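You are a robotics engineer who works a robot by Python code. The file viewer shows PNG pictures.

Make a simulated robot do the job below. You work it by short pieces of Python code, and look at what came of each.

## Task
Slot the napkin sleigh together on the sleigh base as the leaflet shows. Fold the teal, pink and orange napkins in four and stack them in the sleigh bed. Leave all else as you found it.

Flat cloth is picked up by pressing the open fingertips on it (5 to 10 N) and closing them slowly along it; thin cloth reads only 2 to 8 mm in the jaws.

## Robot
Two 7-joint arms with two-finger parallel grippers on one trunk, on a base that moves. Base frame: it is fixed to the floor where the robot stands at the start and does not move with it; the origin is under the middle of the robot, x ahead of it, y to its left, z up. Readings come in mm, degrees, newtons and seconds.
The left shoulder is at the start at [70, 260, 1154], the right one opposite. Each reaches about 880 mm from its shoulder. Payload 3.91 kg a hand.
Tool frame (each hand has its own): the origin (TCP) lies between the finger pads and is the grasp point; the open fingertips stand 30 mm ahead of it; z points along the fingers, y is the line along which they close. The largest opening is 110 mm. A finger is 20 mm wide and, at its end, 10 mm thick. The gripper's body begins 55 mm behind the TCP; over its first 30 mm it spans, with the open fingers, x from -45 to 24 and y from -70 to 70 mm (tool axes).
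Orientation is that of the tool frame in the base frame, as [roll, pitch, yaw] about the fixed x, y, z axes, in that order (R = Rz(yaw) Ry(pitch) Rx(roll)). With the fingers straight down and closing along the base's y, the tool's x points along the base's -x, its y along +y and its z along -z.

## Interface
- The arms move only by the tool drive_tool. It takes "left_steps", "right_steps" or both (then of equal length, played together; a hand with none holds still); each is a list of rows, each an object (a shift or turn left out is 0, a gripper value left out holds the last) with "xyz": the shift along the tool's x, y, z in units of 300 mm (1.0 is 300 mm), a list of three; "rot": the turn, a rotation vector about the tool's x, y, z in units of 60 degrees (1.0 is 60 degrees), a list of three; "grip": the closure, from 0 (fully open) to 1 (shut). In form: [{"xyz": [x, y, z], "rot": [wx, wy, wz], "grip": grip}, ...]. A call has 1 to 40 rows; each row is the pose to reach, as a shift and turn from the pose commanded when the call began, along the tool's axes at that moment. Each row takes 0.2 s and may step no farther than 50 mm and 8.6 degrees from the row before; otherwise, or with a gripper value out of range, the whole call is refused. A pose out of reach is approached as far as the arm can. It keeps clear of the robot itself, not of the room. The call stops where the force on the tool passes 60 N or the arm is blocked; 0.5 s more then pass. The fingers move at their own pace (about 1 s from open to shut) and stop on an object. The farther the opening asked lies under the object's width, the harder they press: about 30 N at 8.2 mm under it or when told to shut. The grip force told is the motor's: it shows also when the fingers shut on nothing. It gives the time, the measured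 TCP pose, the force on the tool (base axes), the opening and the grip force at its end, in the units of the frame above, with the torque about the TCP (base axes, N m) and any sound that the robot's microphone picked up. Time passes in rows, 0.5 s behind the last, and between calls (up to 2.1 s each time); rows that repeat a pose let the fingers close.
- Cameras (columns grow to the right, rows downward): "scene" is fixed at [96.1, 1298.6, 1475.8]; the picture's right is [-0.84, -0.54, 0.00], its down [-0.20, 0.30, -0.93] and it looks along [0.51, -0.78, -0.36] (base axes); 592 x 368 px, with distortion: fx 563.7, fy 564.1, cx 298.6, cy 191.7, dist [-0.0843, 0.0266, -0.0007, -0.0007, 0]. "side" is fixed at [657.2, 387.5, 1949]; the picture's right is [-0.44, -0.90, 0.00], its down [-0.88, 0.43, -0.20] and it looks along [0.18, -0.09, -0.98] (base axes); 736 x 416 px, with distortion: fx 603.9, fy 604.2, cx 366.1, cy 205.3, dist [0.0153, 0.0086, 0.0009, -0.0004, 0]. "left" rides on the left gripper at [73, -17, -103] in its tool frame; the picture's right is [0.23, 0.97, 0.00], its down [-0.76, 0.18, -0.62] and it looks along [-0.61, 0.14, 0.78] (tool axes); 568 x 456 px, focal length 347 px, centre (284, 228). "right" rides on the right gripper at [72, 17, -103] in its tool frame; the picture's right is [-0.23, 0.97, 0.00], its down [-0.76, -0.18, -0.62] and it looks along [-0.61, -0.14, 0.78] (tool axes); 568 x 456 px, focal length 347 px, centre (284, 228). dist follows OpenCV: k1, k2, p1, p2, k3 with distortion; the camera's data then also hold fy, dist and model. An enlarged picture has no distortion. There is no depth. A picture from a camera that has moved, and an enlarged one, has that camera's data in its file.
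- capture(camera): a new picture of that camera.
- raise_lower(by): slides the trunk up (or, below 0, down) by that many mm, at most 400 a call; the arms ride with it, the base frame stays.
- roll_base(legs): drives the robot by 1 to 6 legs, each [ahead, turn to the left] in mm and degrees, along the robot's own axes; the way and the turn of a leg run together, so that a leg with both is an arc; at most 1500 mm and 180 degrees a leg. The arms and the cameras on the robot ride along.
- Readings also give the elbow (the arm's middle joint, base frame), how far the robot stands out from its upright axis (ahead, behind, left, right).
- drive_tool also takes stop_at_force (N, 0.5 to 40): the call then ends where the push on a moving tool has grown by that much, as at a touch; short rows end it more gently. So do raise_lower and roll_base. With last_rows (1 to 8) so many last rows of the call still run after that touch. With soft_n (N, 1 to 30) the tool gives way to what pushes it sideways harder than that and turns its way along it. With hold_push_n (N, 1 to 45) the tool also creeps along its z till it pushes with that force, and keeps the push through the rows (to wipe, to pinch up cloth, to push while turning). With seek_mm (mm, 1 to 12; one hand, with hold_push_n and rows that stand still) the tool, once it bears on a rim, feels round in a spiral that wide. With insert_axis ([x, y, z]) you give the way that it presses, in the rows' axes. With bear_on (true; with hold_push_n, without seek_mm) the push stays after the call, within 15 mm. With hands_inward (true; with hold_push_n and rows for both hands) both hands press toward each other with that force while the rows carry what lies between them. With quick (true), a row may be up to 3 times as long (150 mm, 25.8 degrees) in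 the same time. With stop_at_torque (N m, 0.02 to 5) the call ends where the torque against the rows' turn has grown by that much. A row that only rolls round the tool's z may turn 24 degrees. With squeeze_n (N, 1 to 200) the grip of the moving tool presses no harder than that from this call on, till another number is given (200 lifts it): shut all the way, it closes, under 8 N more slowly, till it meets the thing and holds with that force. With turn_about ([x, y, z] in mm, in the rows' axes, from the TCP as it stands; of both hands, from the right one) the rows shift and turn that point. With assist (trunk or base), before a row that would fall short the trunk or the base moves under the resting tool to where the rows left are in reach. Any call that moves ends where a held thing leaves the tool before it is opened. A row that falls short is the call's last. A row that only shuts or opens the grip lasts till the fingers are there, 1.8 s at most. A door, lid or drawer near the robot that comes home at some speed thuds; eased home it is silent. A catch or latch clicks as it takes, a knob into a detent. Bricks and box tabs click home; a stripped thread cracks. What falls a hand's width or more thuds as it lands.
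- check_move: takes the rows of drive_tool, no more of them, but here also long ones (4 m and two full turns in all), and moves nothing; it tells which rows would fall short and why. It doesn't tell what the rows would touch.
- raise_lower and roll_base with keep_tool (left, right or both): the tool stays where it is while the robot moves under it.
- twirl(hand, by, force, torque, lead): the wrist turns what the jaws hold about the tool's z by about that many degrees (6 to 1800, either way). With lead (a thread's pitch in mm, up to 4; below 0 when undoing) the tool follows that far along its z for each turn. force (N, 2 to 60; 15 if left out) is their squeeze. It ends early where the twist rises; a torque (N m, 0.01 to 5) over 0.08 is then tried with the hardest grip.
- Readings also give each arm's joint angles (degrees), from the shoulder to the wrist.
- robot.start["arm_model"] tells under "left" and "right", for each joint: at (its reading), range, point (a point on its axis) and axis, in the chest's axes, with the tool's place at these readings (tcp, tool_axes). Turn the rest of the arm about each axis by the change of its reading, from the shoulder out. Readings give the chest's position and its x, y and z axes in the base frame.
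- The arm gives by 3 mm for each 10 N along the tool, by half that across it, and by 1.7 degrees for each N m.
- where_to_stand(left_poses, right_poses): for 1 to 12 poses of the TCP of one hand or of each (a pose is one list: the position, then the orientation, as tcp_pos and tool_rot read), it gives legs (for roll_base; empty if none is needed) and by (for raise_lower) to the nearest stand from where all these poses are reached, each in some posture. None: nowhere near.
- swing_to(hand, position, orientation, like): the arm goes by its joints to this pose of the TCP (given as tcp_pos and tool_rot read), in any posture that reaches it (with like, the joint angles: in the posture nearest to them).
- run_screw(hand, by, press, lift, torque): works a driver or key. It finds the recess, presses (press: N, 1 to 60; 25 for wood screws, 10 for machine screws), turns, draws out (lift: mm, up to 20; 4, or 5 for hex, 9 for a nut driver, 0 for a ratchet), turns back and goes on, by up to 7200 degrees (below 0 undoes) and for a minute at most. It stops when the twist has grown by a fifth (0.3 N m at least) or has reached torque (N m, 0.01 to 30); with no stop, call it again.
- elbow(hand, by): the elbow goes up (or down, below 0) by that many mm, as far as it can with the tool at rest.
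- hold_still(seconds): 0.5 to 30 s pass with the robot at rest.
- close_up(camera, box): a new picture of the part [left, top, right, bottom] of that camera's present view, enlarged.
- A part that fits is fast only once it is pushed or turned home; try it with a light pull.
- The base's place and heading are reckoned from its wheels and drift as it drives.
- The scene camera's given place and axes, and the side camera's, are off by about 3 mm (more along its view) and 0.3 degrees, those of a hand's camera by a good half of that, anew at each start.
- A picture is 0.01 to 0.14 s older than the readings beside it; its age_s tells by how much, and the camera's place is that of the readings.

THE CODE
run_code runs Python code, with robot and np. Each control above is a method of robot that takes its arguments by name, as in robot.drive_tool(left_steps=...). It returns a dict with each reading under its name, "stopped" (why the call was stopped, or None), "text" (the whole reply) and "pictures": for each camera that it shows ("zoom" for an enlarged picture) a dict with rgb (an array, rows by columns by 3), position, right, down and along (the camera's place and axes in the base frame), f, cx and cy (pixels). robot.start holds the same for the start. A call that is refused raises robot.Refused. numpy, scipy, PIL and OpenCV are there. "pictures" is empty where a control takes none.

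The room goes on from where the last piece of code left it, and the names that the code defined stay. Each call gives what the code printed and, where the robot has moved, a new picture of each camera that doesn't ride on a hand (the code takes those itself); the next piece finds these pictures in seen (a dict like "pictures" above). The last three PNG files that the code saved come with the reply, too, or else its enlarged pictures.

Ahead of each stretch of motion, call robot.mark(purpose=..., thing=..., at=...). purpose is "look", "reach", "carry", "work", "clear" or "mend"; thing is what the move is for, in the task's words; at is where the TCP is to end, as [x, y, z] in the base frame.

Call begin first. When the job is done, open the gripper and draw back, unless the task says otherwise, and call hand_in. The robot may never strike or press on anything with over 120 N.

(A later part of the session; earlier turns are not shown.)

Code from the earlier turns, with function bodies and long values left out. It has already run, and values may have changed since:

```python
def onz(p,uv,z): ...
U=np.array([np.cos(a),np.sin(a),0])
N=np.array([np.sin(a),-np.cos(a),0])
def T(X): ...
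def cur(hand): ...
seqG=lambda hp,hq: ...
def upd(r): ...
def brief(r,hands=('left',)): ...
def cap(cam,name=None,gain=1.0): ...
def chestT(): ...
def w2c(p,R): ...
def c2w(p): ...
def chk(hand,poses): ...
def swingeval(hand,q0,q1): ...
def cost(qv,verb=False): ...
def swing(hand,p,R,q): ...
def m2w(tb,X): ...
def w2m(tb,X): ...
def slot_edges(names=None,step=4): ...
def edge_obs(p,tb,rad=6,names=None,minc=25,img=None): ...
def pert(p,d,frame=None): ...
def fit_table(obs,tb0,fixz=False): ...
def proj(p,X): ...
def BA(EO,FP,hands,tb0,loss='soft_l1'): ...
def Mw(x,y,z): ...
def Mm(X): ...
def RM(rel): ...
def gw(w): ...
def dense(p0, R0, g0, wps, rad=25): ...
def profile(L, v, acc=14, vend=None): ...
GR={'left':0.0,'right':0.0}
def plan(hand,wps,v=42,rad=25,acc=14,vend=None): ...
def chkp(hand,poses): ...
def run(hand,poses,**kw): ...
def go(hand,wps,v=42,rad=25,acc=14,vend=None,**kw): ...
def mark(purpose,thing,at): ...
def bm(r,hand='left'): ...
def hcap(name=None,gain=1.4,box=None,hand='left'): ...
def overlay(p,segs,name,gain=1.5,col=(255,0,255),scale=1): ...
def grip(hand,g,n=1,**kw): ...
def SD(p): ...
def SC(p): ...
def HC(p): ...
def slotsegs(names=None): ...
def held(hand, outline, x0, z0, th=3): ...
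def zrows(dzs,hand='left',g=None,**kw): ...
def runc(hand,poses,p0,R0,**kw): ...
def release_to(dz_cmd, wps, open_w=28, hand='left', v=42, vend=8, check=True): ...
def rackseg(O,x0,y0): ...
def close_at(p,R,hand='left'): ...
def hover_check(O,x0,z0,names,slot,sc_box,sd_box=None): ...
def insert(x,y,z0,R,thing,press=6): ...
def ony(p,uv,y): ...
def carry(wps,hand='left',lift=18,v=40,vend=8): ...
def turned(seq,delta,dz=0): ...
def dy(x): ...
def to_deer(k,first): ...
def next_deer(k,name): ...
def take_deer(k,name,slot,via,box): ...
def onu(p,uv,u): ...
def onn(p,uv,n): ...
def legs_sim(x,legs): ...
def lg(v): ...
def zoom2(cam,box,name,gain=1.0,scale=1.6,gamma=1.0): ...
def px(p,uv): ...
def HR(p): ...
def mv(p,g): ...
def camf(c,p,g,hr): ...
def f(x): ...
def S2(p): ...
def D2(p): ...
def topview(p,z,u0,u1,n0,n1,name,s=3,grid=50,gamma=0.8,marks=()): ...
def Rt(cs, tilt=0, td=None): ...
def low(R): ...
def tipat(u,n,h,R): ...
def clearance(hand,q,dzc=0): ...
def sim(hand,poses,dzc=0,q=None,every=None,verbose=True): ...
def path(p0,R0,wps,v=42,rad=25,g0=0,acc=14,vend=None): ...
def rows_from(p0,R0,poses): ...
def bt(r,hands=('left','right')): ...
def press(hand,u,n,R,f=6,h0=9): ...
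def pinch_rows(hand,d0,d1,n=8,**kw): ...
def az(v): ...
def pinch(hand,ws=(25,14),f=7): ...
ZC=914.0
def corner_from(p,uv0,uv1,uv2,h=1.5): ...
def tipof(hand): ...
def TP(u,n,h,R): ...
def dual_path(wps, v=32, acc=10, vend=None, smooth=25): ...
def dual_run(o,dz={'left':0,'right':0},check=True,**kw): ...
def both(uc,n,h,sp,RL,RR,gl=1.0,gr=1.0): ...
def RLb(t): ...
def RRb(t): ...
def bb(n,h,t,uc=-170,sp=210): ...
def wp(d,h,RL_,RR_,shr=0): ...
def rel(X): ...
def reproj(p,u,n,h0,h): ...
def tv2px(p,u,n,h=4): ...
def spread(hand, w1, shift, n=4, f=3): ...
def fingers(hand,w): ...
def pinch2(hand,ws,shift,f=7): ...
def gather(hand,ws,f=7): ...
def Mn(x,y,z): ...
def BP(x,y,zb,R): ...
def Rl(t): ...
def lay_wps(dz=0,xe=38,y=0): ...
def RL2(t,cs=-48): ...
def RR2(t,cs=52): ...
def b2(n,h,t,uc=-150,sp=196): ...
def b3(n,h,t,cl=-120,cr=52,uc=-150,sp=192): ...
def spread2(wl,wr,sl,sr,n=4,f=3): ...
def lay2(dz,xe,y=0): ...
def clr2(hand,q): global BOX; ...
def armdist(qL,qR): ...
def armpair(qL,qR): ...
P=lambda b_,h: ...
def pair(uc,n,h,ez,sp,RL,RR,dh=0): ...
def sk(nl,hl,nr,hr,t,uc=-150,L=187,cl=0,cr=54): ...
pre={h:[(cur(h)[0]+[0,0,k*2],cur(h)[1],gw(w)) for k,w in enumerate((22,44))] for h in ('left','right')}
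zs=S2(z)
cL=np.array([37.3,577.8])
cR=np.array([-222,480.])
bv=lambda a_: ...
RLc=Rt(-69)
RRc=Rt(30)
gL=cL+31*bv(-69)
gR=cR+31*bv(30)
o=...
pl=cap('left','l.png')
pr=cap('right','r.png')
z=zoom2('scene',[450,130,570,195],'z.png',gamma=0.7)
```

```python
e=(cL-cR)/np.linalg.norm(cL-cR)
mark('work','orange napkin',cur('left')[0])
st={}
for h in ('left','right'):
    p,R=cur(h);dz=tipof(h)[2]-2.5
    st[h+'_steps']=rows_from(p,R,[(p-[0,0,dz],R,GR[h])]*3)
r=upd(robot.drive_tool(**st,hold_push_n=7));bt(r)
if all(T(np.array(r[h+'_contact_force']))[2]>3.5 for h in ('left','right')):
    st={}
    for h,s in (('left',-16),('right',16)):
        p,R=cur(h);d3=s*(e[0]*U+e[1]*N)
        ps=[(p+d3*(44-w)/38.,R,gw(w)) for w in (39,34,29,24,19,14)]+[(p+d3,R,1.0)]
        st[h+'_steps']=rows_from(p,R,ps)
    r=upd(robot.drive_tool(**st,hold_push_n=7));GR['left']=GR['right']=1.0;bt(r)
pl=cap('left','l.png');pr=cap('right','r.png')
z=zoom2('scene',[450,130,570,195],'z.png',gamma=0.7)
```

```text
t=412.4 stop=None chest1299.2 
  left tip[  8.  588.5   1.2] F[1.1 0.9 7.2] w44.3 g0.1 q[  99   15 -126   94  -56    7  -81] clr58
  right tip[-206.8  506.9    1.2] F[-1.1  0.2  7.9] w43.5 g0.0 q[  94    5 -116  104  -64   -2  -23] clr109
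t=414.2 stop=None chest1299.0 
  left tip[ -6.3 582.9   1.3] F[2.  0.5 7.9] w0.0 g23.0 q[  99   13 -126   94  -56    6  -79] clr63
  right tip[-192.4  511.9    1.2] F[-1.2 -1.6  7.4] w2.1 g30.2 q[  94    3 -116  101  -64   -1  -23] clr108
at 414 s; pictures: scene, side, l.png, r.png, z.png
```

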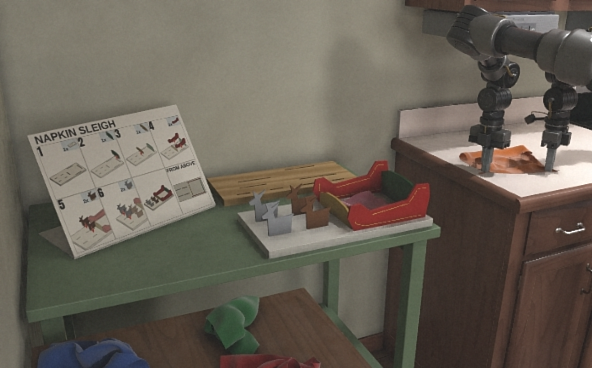

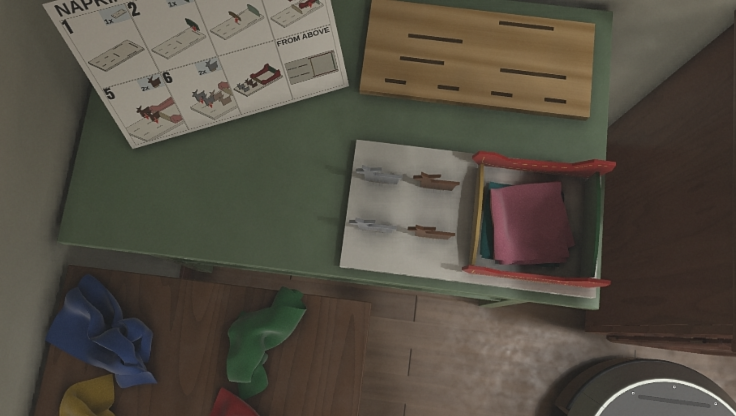

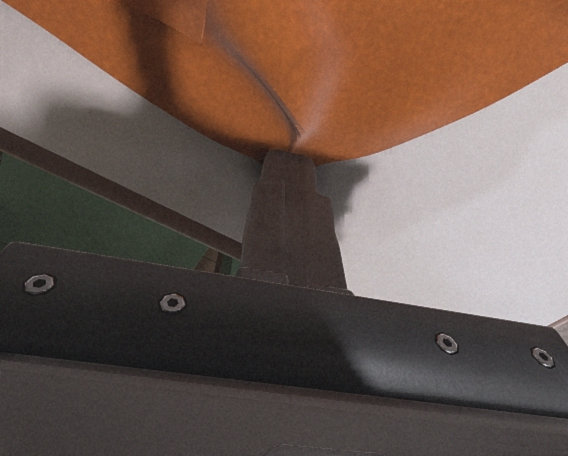

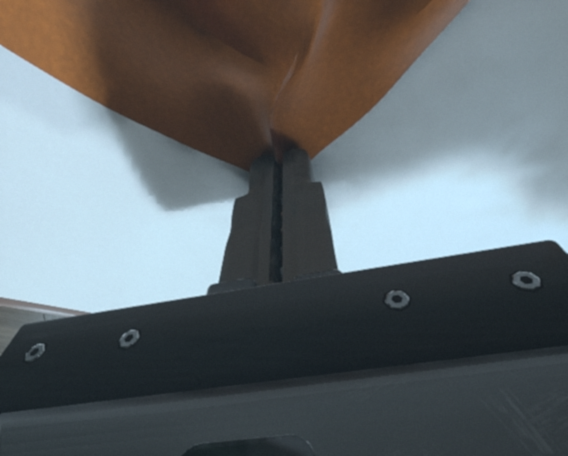

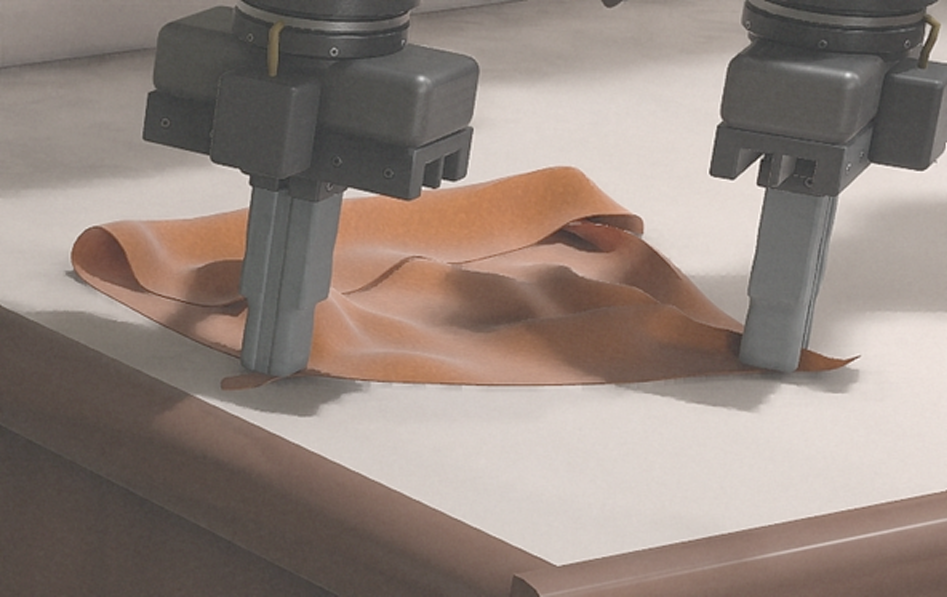

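```python
z0=zoom2('scene',[468,160,503,182],'z0.png',gamma=0.55,scale=1.6)
p0,R0=cur('left')
mark('mend','orange napkin',p0+[0,0,14])
d3=6*(e[0]*U+e[1]*N)
ps=[(p0+[0,0,5],R0,1.0),(p0+d3*0.3+[0,0,10],R0,gw(16)),(p0+d3*0.7+[0,0,15],R0,gw(32)),(p0+d3+[0,0,18],R0,gw(44))]
r=run('left',ps);bt(r)
pl=cap('left')
topview(HC(pl),ZC+1.5,-90,60,520,670,'tl.png',s=5,grid=20,gamma=0.65,marks=fingers('left',44))
z=zoom2('scene',[455,145,525,190],'z.png',gamma=0.6)
```

```text
t=415.4 stop=None chest1298.9 
  left tip[ -1.4 584.6  17.1] F[-0.1  0.3 -0.3] w44.1 g0.0 q[ 100   14 -125   96  -57    7  -79] clr54
  right tip[-192.   512.4    1.2] F[-1.5 -1.5  7.8] w2.1 g30.6 q[  94    3 -116  101  -64   -1  -23] clr107
at 415 s; pictures: scene, side, z0.png, tl.png, z.png
```

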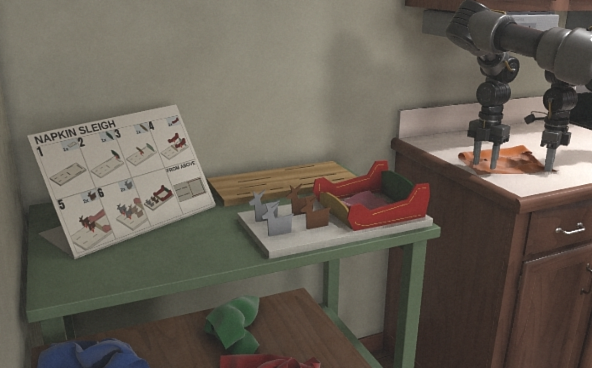

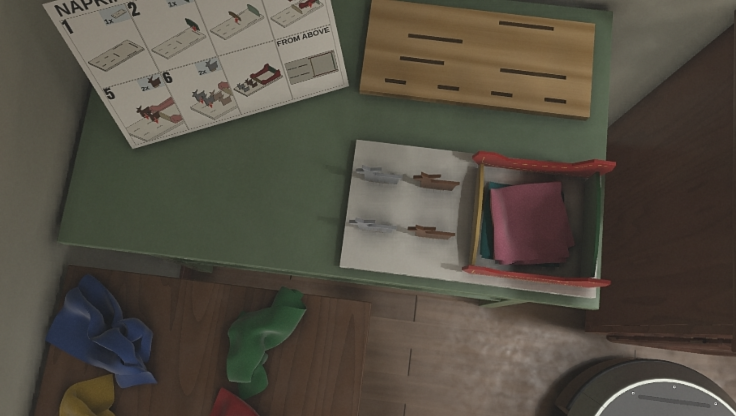

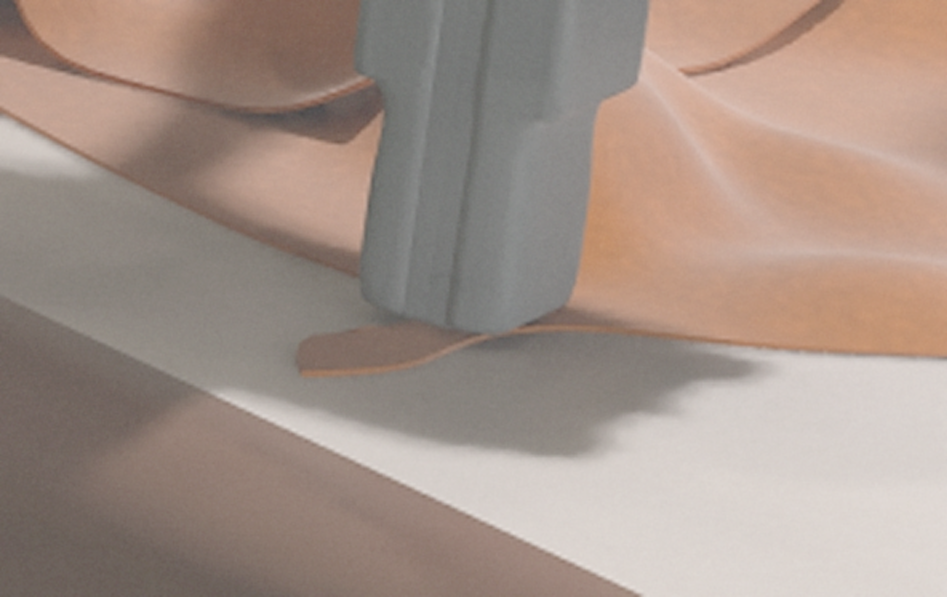

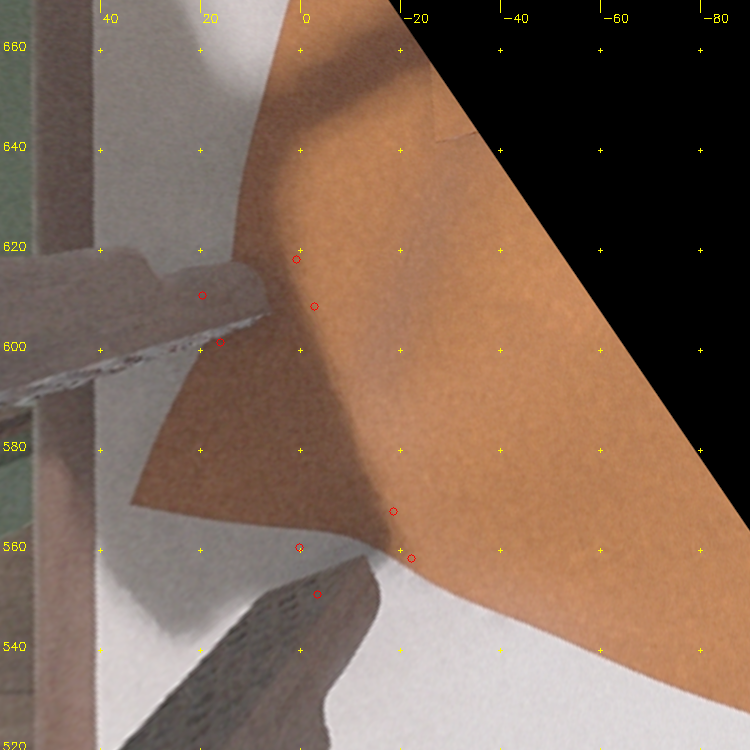

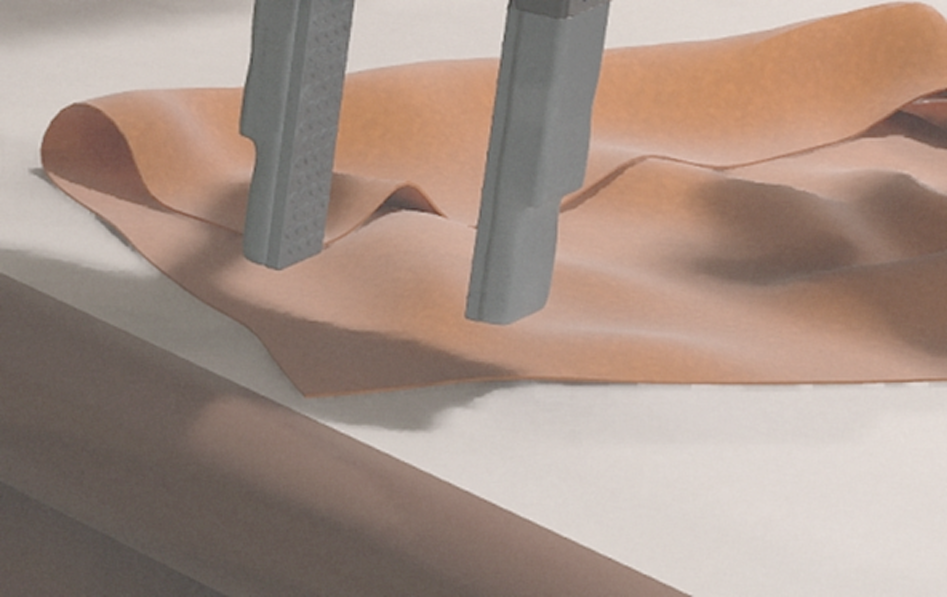

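```python
g=(-0.5,588.3);RLc=Rt(-67)
p0,R0=cur('left');pr0,Rr0=cur('right')
# the right hand eases off the counter and gives a little slack meanwhile
dr=8*(e[0]*U+e[1]*N)
st={'left_steps':rows_from(p0,R0,[(tipat(*g,12,RLc),RLc,gw(44)),(tipat(*g,7,RLc),RLc,gw(44))]),
    'right_steps':rows_from(pr0-[0,0,3],Rr0,[(pr0+[0,0,4],Rr0,1.0),(pr0+dr+[0,0,8],Rr0,1.0)])}
r=upd(robot.drive_tool(**st))
r=press('left',*g,RLc,f=4,h0=5)
r=pinch('left',ws=(39,34,29,24,19,14));bt(r,['right'])
pl=cap('left','l.png')
z=zoom2('scene',[455,140,575,195],'z.png',gamma=0.6)
```

```text
t=417.5 stop=stopped in row 4 (left hand): the force on the tool changed by as much as was asked; the commanded pose now lies on the row's line, as far along as the tool got chest1298.9 {'stopped in row 4 (left hand)': "the force on the tool changed by as much as was asked; the commanded pose now lies on the row's line, as far along as the tool got"}
  left tip[ -1.1 588.7   1.5] F[0.4 0.2 0.8] w44.1 g0.1 q[  98   14 -125   94  -57    6  -78] clr59
t=420.6 stop=None chest1298.9 
  left tip[ -1.1 588.8   1.2] F[-0.2 -0.1  6.4] w2.1 g30.2 q[  98   14 -125   94  -56    6  -78] clr59
t=420.6 stop=None chest1298.9 
  right tip[-185.   514.9    9.9] F[-0.1 -0.4 -0.2] w2.1 g30.0 q[  95    2 -115  100  -65    1  -23] clr107
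at 421 s; pictures: scene, side, l.png, z.png
```

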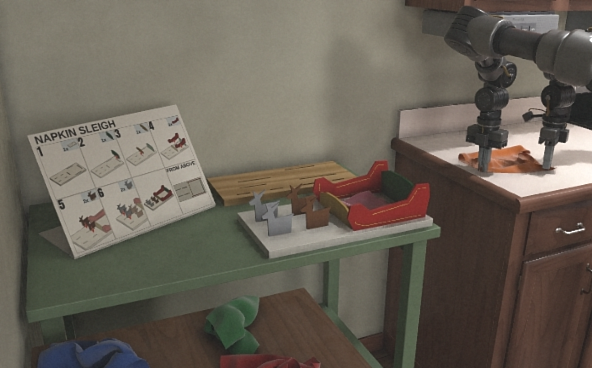

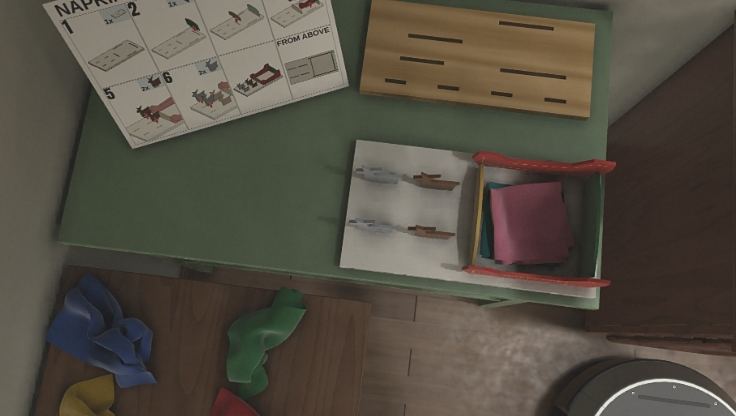

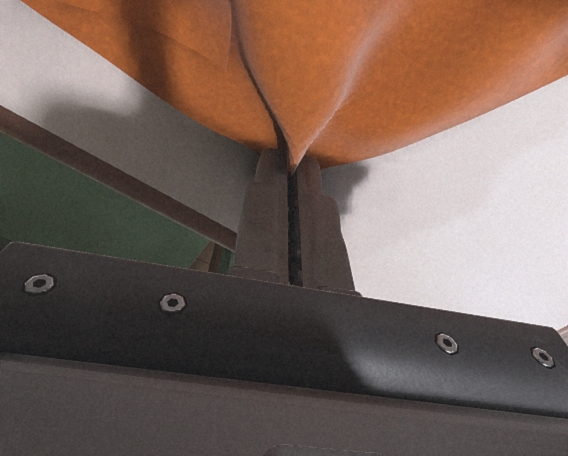

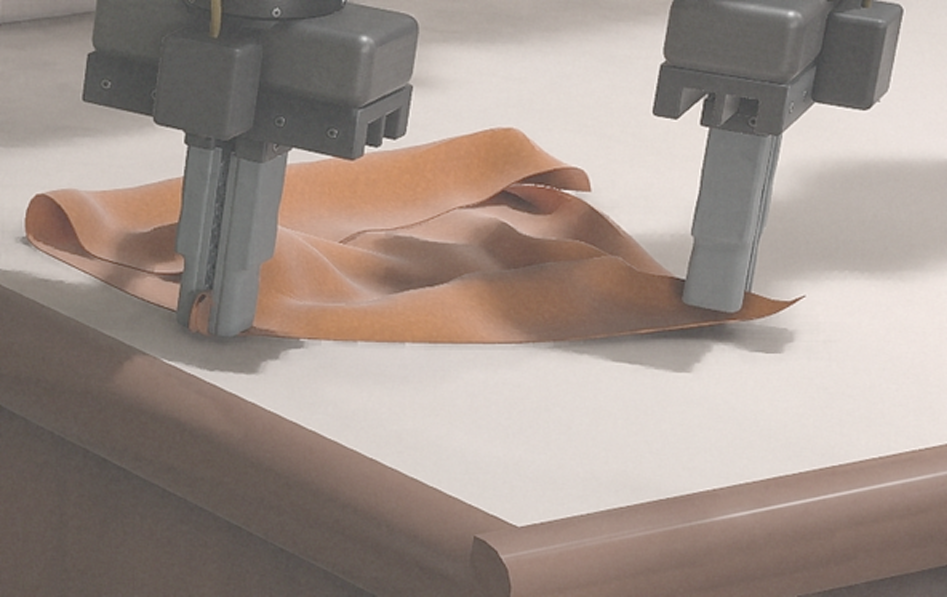

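```python
wps=[pair(-102,538,90,73,199,Rt(-66),Rt(35)),
     pair(-132,485,215,85,200,RL2(10,-78),RR2(10,47)),
     pair(-150,400,295,90,200,RL2(22,-95),RR2(22,54))]
o=dual_path(wps,v=30,acc=9,smooth=35)
qL=qR=None;mg=1e9
for a_,b_ in zip(o['left'],o['right']):
    qL=sim('left',[a_],q=qL,verbose=False);qR=sim('right',[b_],q=qR,verbose=False);mg=min(mg,armpair(qL,qR)[0][0])
print('min gap',mg,armpair(qL,qR))
mark('work','orange napkin',o['left'][-1][0])
r=dual_run(o,dz={'left':3,'right':0})
z=zoom2('scene',[535,60,592,180],'z.png',gamma=0.6,scale=2.2)
pl=cap('left','l.png');pr=cap('right','r.png')
```

```text
min gap 9 [(21, 'cam', 'cam'), (44, 'cam', 'body'), (53, 'cam', 'hand')]
15 rows; tip spacing 198 200
left end [ 132.   17. -109.  118.  -58.   55.  -79.] max err 0.0 min clear 54
right end [ 131.   17. -107.  118.  -60.   54.  -37.] max err 0.0 min clear 99
t=424.1 stop=None chest1298.7 
  left tip[-44.4 402.3 295.3] F[-2.   0.4 -0.1] w2.1 g29.7 q[ 127   18 -101  117  -67   54  -81] clr144
  right tip[-245.3  405.4  293.3] F[ 2.  -0.4 -0.1] w2.1 g30.2 q[125  18 -98 117 -70  52 -38] clr145
at 425 s; pictures: scene, side, z.png, l.png, r.png
```

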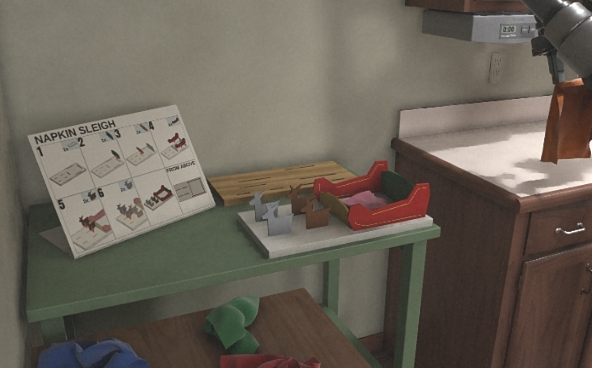

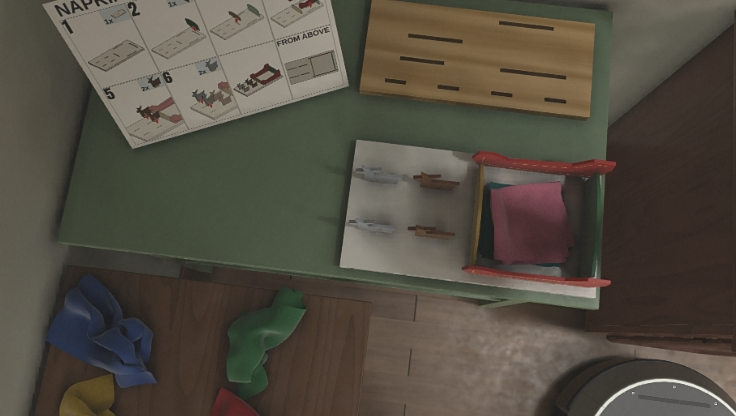

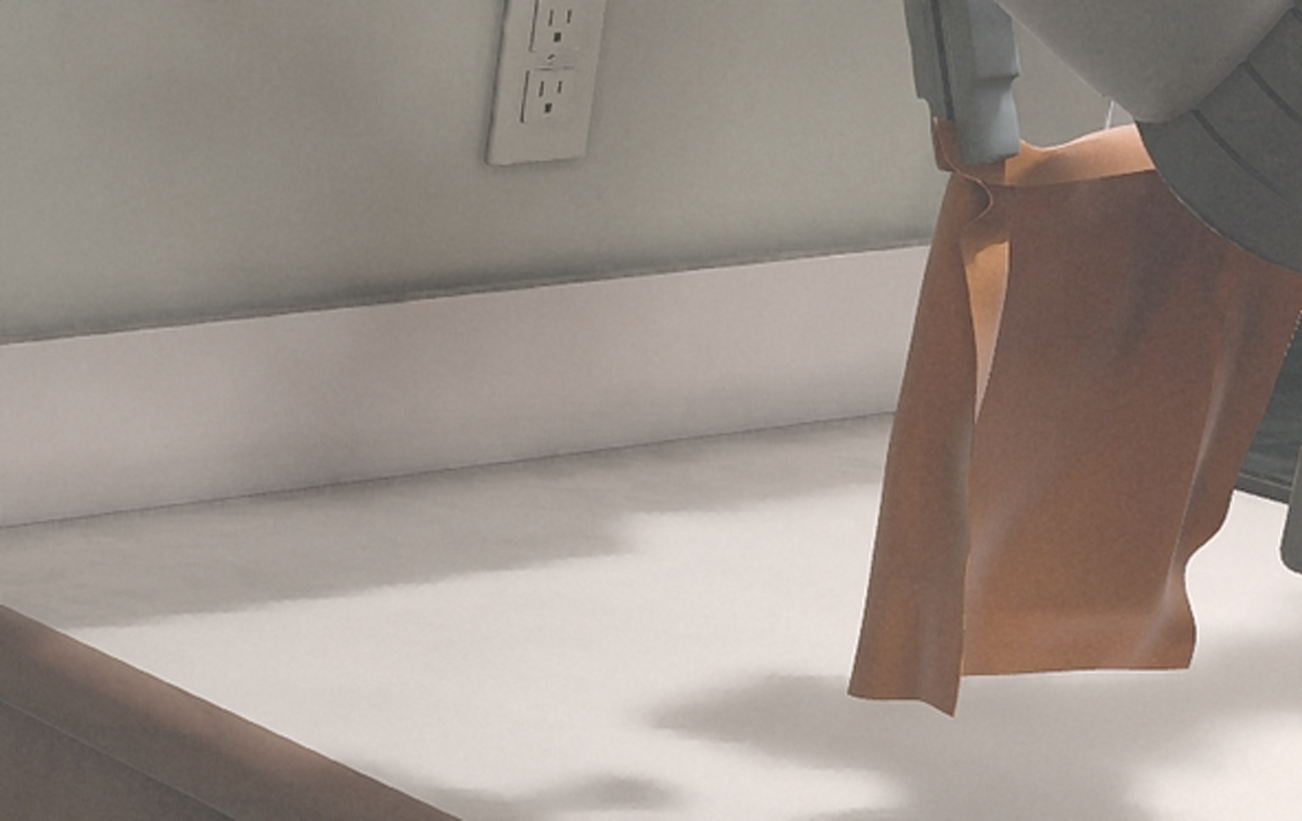

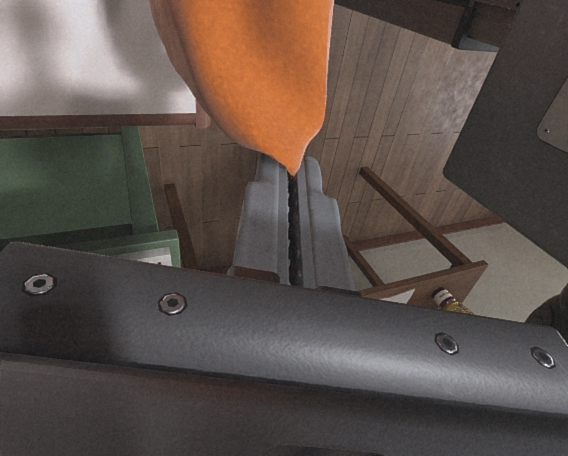

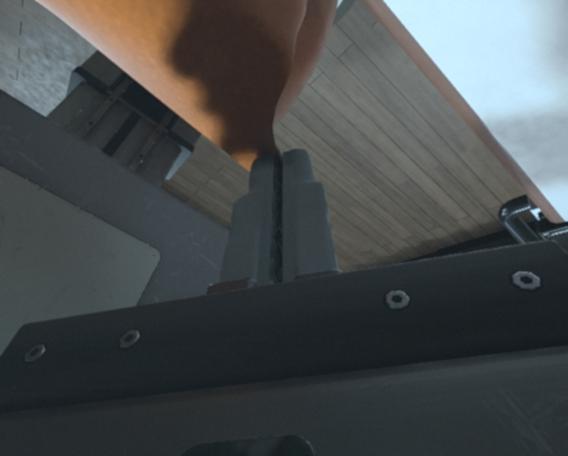

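```python
zs=S2(z);zs['sc']=z['sc']
for hb in (45,60,75):
    print(hb,[np.round(T(onz(zs,px(z,uv),ZC+hb))[:2]) for uv in [(850,693),(915,700),(955,715),(965,675),(1190,667)]])
z2=zoom2('scene',[535,130,592,170],'z2.png',gamma=0.5,scale=2.0)
```

```text
45 [array([-131.,  491.]), array([-150.,  473.]), array([-150.,  451.]), array([-197.,  490.]), array([-298.,  460.])]
60 [array([-94., 458.]), array([-112.,  440.]), array([-112.,  419.]), array([-158.,  457.]), array([-257.,  428.])]
75 [array([-57., 424.]), array([-75., 407.]), array([-75., 387.]), array([-120.,  424.]), array([-215.,  395.])]
at 427 s; pictures: z2.png
```

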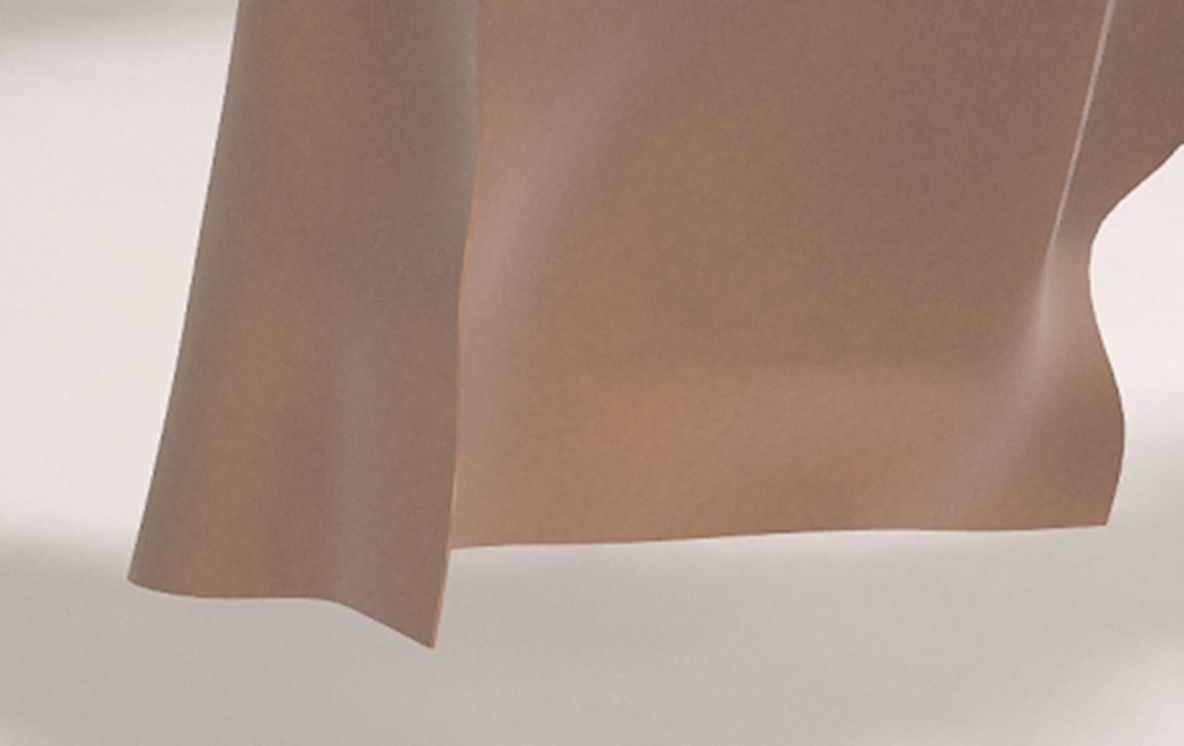

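```python
o=dual_path([b3(315,282,33,cl=-150,cr=54,sp=188)],v=32,acc=9)
qL=qR=None;mg=1e9
for a_,b_ in zip(o['left'],o['right']):
    qL=sim('left',[a_],q=qL,verbose=False);qR=sim('right',[b_],q=qR,verbose=False);mg=min(mg,armpair(qL,qR)[0][0])
print('min gap',mg,armpair(qL,qR))
if mg>5:
    mark('work','orange napkin',o['left'][-1][0])
    r=dual_run(o)
    z=zoom2('scene',[535,75,592,200],'z.png',gamma=0.55,scale=2.0)
    pl=cap('left','l.png');pr=cap('right','r.png')
```

```text
min gap 24 [(28, 'body', 'cam'), (60, 'hand', 'cam'), (68, 'cam', 'body')]
12 rows; tip spacing 188 199
left end [ 127.   19. -104.  129.  -46.   56. -116.] max err 0.0 min clear 145
right end [ 125.   19. -101.  129.  -49.   56.  -19.] max err 0.0 min clear 146
t=429.9 stop=None chest1299.1 
  left tip[-52.4 322.2 278.1] F[-0.4  0.5 -0.2] w2.1 g30.0 q[ 122   20  -96  128  -55   56 -116] clr190
  right tip[-239.8  320.5  279.4] F[ 0.2 -0.1 -0.1] w2.1 g30.3 q[118  20 -91 129 -60  55 -19] clr170
at 431 s; pictures: scene, side, z.png, l.png, r.png
```

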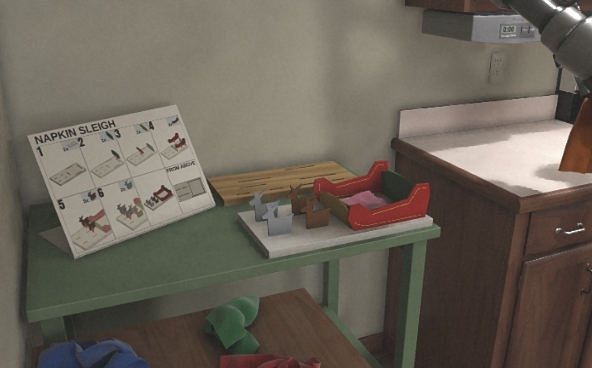

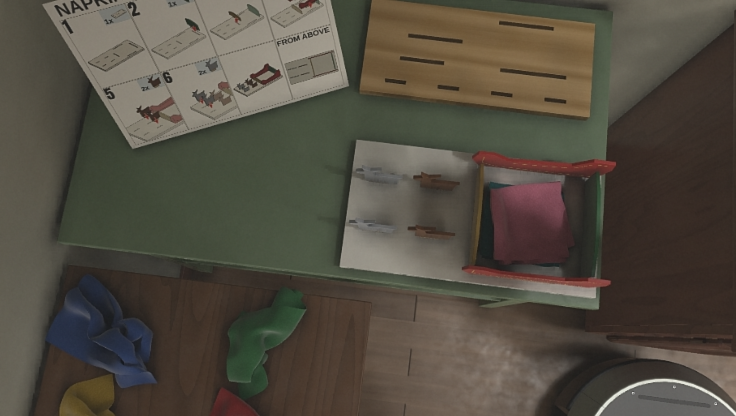

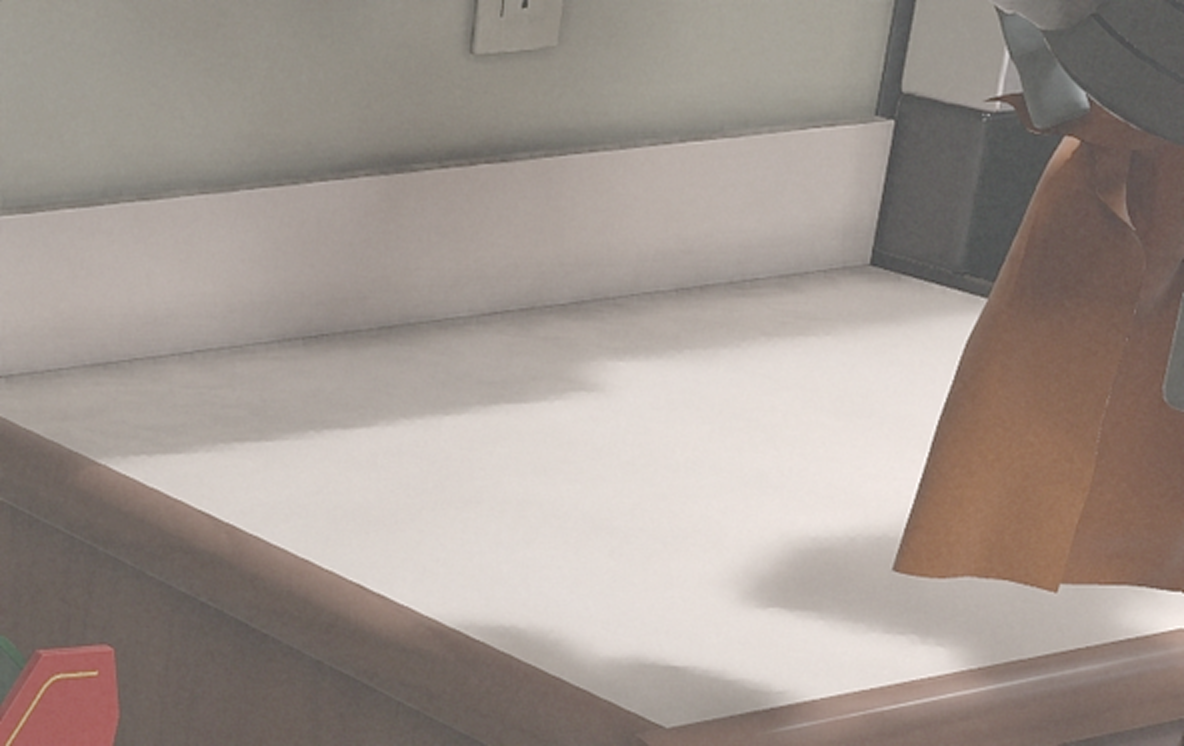

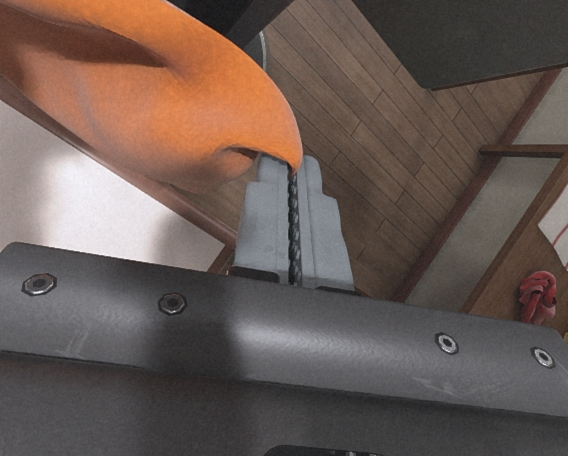

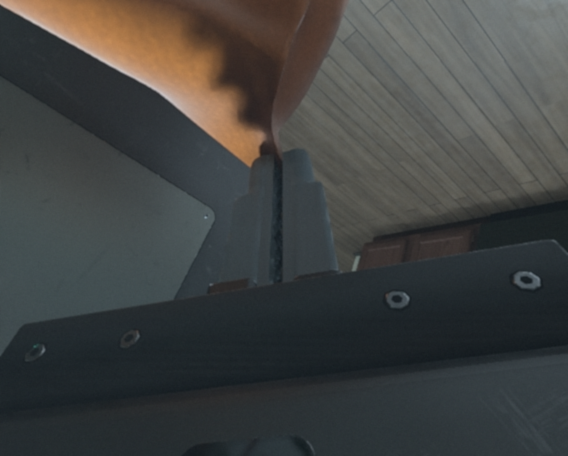

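```python
o=dual_path([b3(325,282,31,cl=-80,cr=54,sp=192),b3(335,282,30,cl=-5,cr=54,sp=194)],v=42,acc=12)
qL=qR=None;mg=1e9
for a_,b_ in zip(o['left'],o['right']):
    qL=sim('left',[a_],q=qL,verbose=False);qR=sim('right',[b_],q=qR,verbose=False);mg=min(mg,armpair(qL,qR)[0][0])
print('min gap',mg,armpair(qL,qR))
if mg>0:
    mark('mend','orange napkin',o['left'][-1][0])
    r=dual_run(o)
    z=zoom2('scene',[535,75,592,200],'z.png',gamma=0.55,scale=2.0)
    pl=cap('left','l.png');pr=cap('right','r.png')
```

```text
min gap 0 [(41, 'body', 'cam'), (55, 'body', 'body'), (68, 'hand', 'cam')]
at 431 s; pictures: none, as the robot has not moved
```

```python
o=dual_path([b3(325,282,31,cl=-80,cr=40,sp=193),b3(335,282,30,cl=-5,cr=50,sp=194)],v=42,acc=12)
qL=qR=None;mg=1e9
for a_,b_ in zip(o['left'],o['right']):
    qL=sim('left',[a_],q=qL,verbose=False);qR=sim('right',[b_],q=qR,verbose=False);mg=min(mg,armpair(qL,qR)[0][0])
print('min gap',mg,armpair(qL,qR))
if mg>4:
    mark('mend','orange napkin',o['left'][-1][0])
    r=dual_run(o)
    z=zoom2('scene',[535,75,592,200],'z.png',gamma=0.55,scale=2.0)
    pl=cap('left','l.png');pr=cap('right','r.png')
```

```text
min gap 16 [(46, 'body', 'cam'), (52, 'body', 'body'), (73, 'body', 'hand')]
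21 rows; tip spacing 189 194
left end [ 129.   18. -106.  127.  -49.   55.   25.] max err 0.0 min clear 176
right end [ 130.   18. -107.  127.  -47.   55.  -19.] max err 0.0 min clear 172
t=435.6 stop=None chest1298.5 
  left tip[-53.9 341.8 278.2] F[ 0.1  0.3 -0.2] w2.1 g29.6 q[121  20 -95 126 -61  55  24] clr176
  right tip[-241.8  339.8  279.4] F[-0.3 -0.4 -0.1] w2.1 g30.5 q[119  20 -92 126 -63  54 -20] clr174
at 436 s; pictures: scene, side, z.png, l.png, r.png
```

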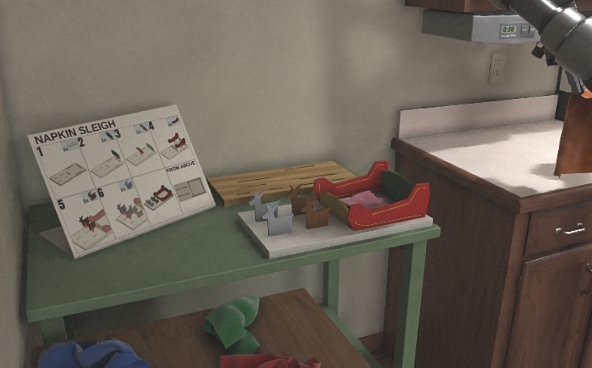

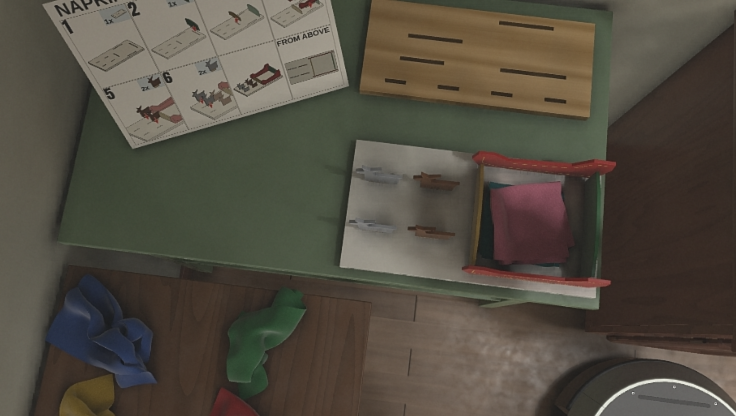

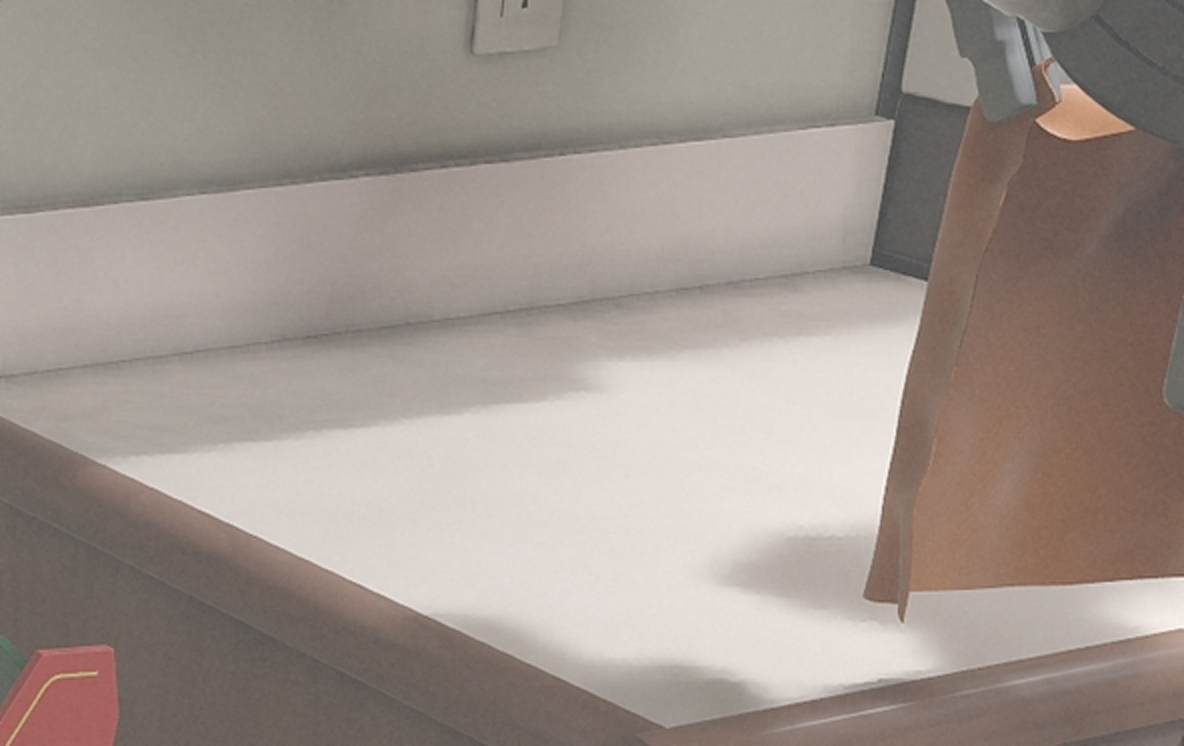

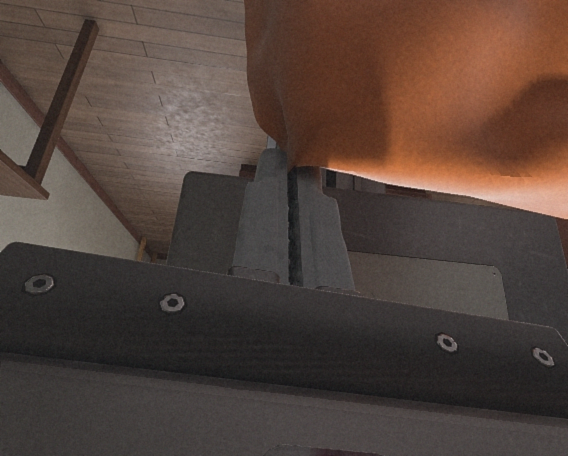

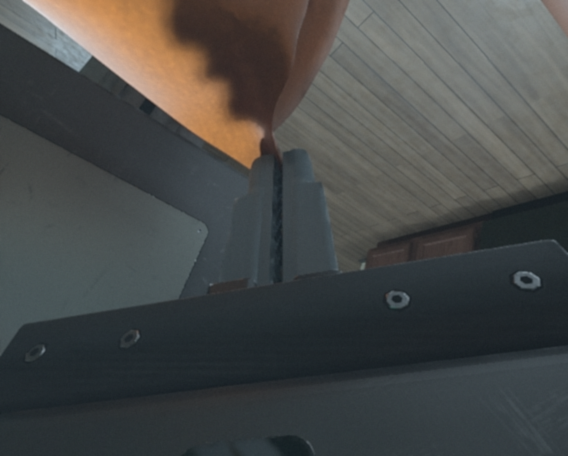

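```python
mark('work','orange napkin',TP(-52,600,115,RL2(-10,-15)))
o=dual_path([b3(312,262,34,cl=-3,cr=50,sp=198),b3(306,196,35,cl=0,cr=50,sp=200),b3(400,184,22,cl=0,cr=50,sp=200),b3(510,155,4,cl=-5,cr=50,sp=200),b3(598,112,-10,cl=-12,cr=50,sp=199)],v=26,acc=8)
r=dual_run(o)
z=zoom2('scene',[470,110,592,200],'z.png',gamma=0.7)
pl=cap('left','l.png');pr=cap('right','r.png')
```

```text
19 rows; tip spacing 194 200
left end [ 115.    8. -127.  104.  -53.    7.   -9.] max err 0.0 min clear 71
right end [ 115.    8. -126.  104.  -55.    6.  -47.] max err 0.0 min clear 71
t=441.2 stop=None chest1299.1 
  left tip[-48.9 591.7 111.4] F[ 0.   0.2 -0.2] w2.1 g30.5 q[ 110   11 -118  103  -62    4  -12] clr70
  right tip[-254.6  593.9  112.3] F[ 0.1 -0.4  0.1] w2.1 g29.9 q[ 108   12 -115  103  -66    3  -50] clr70
at 441 s; pictures: scene, side, z.png, l.png, r.png
```

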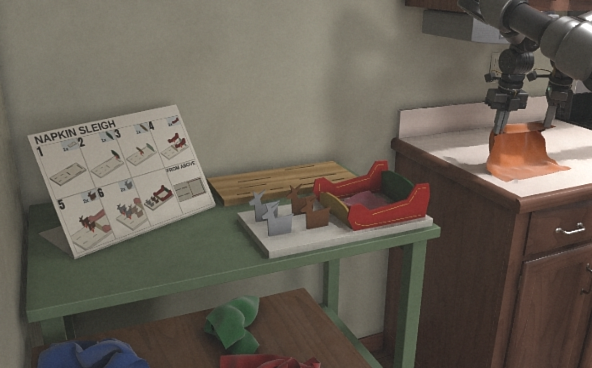

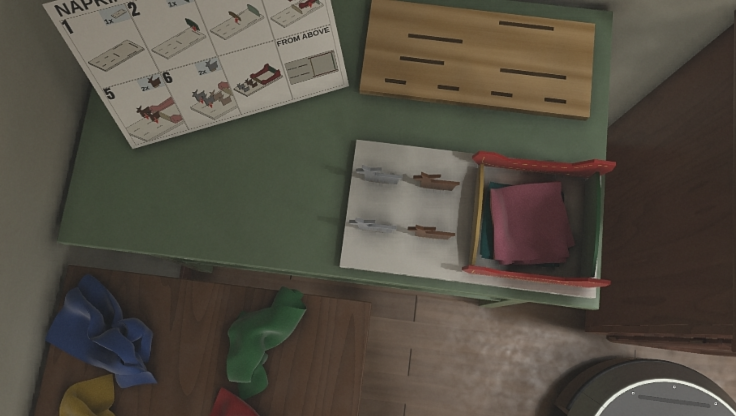

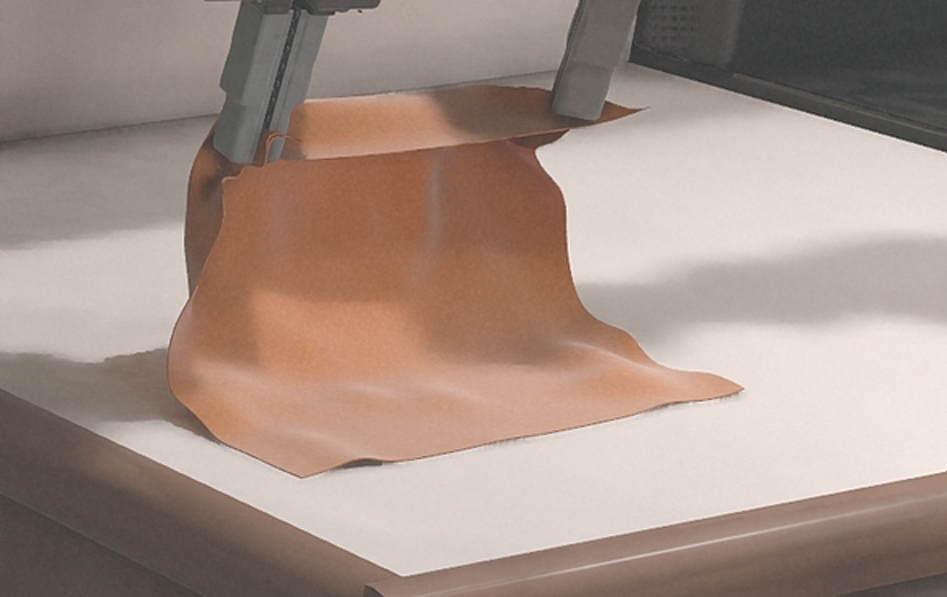

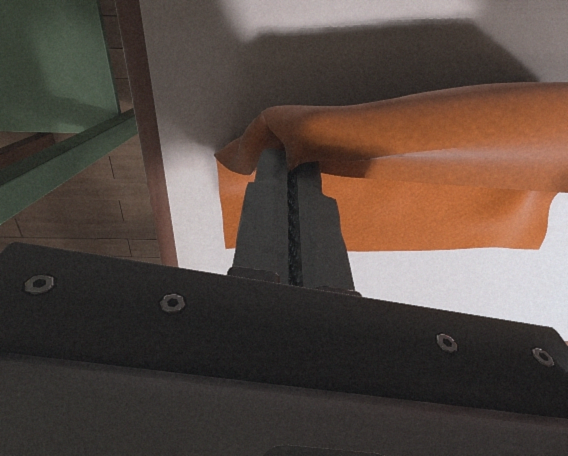

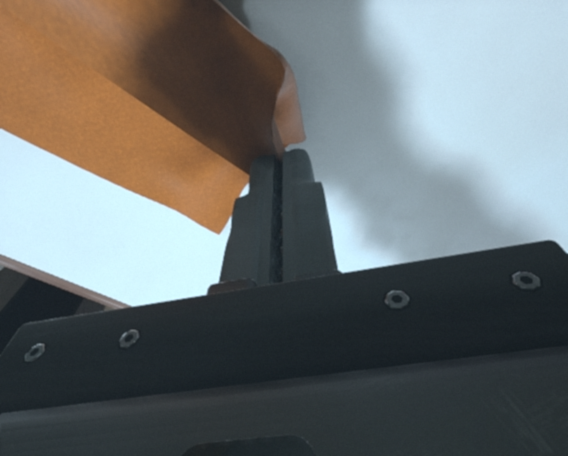

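```python
zs=S2(z);zs['sc']=z['sc']
A=T(onz(HC(pl),np.array([225,248.]),ZC+1.5))[:2];B=T(onz(HR(pr),np.array([219,233.]),ZC+2))[:2];B2=T(onz(HC(pl),np.array([540,249.]),ZC+2))[:2]
print('A',A,'B',B,B2,np.linalg.norm(A-B),'az',az(A-B))
print('scene',[np.round(T(onz(zs,px(z,uv),ZC+1.5))[:2],1) for uv in [(302,477),(744,390),(215,438)]])
print('mid edge',[np.round(T(onz(HC(pl),np.array(uv,float),ZC+1.5))[:2],1) for uv in [(350,250),(450,249)]])
```

```text
A [ -1.77 488.81] B [-273.11  496.43] [-275.69  495.66] 271.4471648963365 az 91.61011014732078
scene [array([  2.8, 483.8]), array([-269.7,  494.4]), array([  3.5, 538.1])]
mid edge [array([-110.6,  489.8]), array([-197.6,  493.2])]
at 441 s; pictures: none, as the robot has not moved
```

```python
mark('work','orange napkin',TP(-40,538,28,RL2(0,-42)))
o=dual_path([b3(658,66,-24,cl=-20,cr=50,uc=-143,sp=198),b3(608,66,-12,cl=-30,cr=50,uc=-140,sp=198),b3(566,48,-3,cl=-38,cr=49,uc=-139,sp=198),b3(536,27,0,cl=-42,cr=48,uc=-139,sp=198)],v=20,acc=7,smooth=18)
qL=qR=None;mg=1e9
for a_,b_ in zip(o['left'],o['right']):
    qL=sim('left',[a_],q=qL,verbose=False);qR=sim('right',[b_],q=qR,verbose=False);mg=min(mg,armpair(qL,qR)[0][0])
print('min gap',mg)
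r=dual_run(o)
z=zoom2('scene',[470,120,592,200],'z.png',gamma=0.7)
pl=cap('left','l.png');pr=cap('right','r.png')
```

```text
min gap 29
16 rows; tip spacing 198 200
left end [ 104.   10. -126.  106.  -54.    5.  -39.] max err 0.0 min clear 66
right end [ 101.    8. -121.  104.  -59.    4.  -44.] max err 0.0 min clear 65
t=444.9 stop=None chest1299.9 
  left tip[-40.  536.4  27.1] F[ 0.1  0.5 -0.2] w2.1 g29.8 q[ 103   10 -125  106  -55    4  -40] clr93
  right tip[-237.7  535.9   26.6] F[-0.  -0.4  0.1] w2.1 g29.5 q[  98   10 -117  103  -63    2  -46] clr91
at 445 s; pictures: scene, side, z.png, l.png, r.png
```

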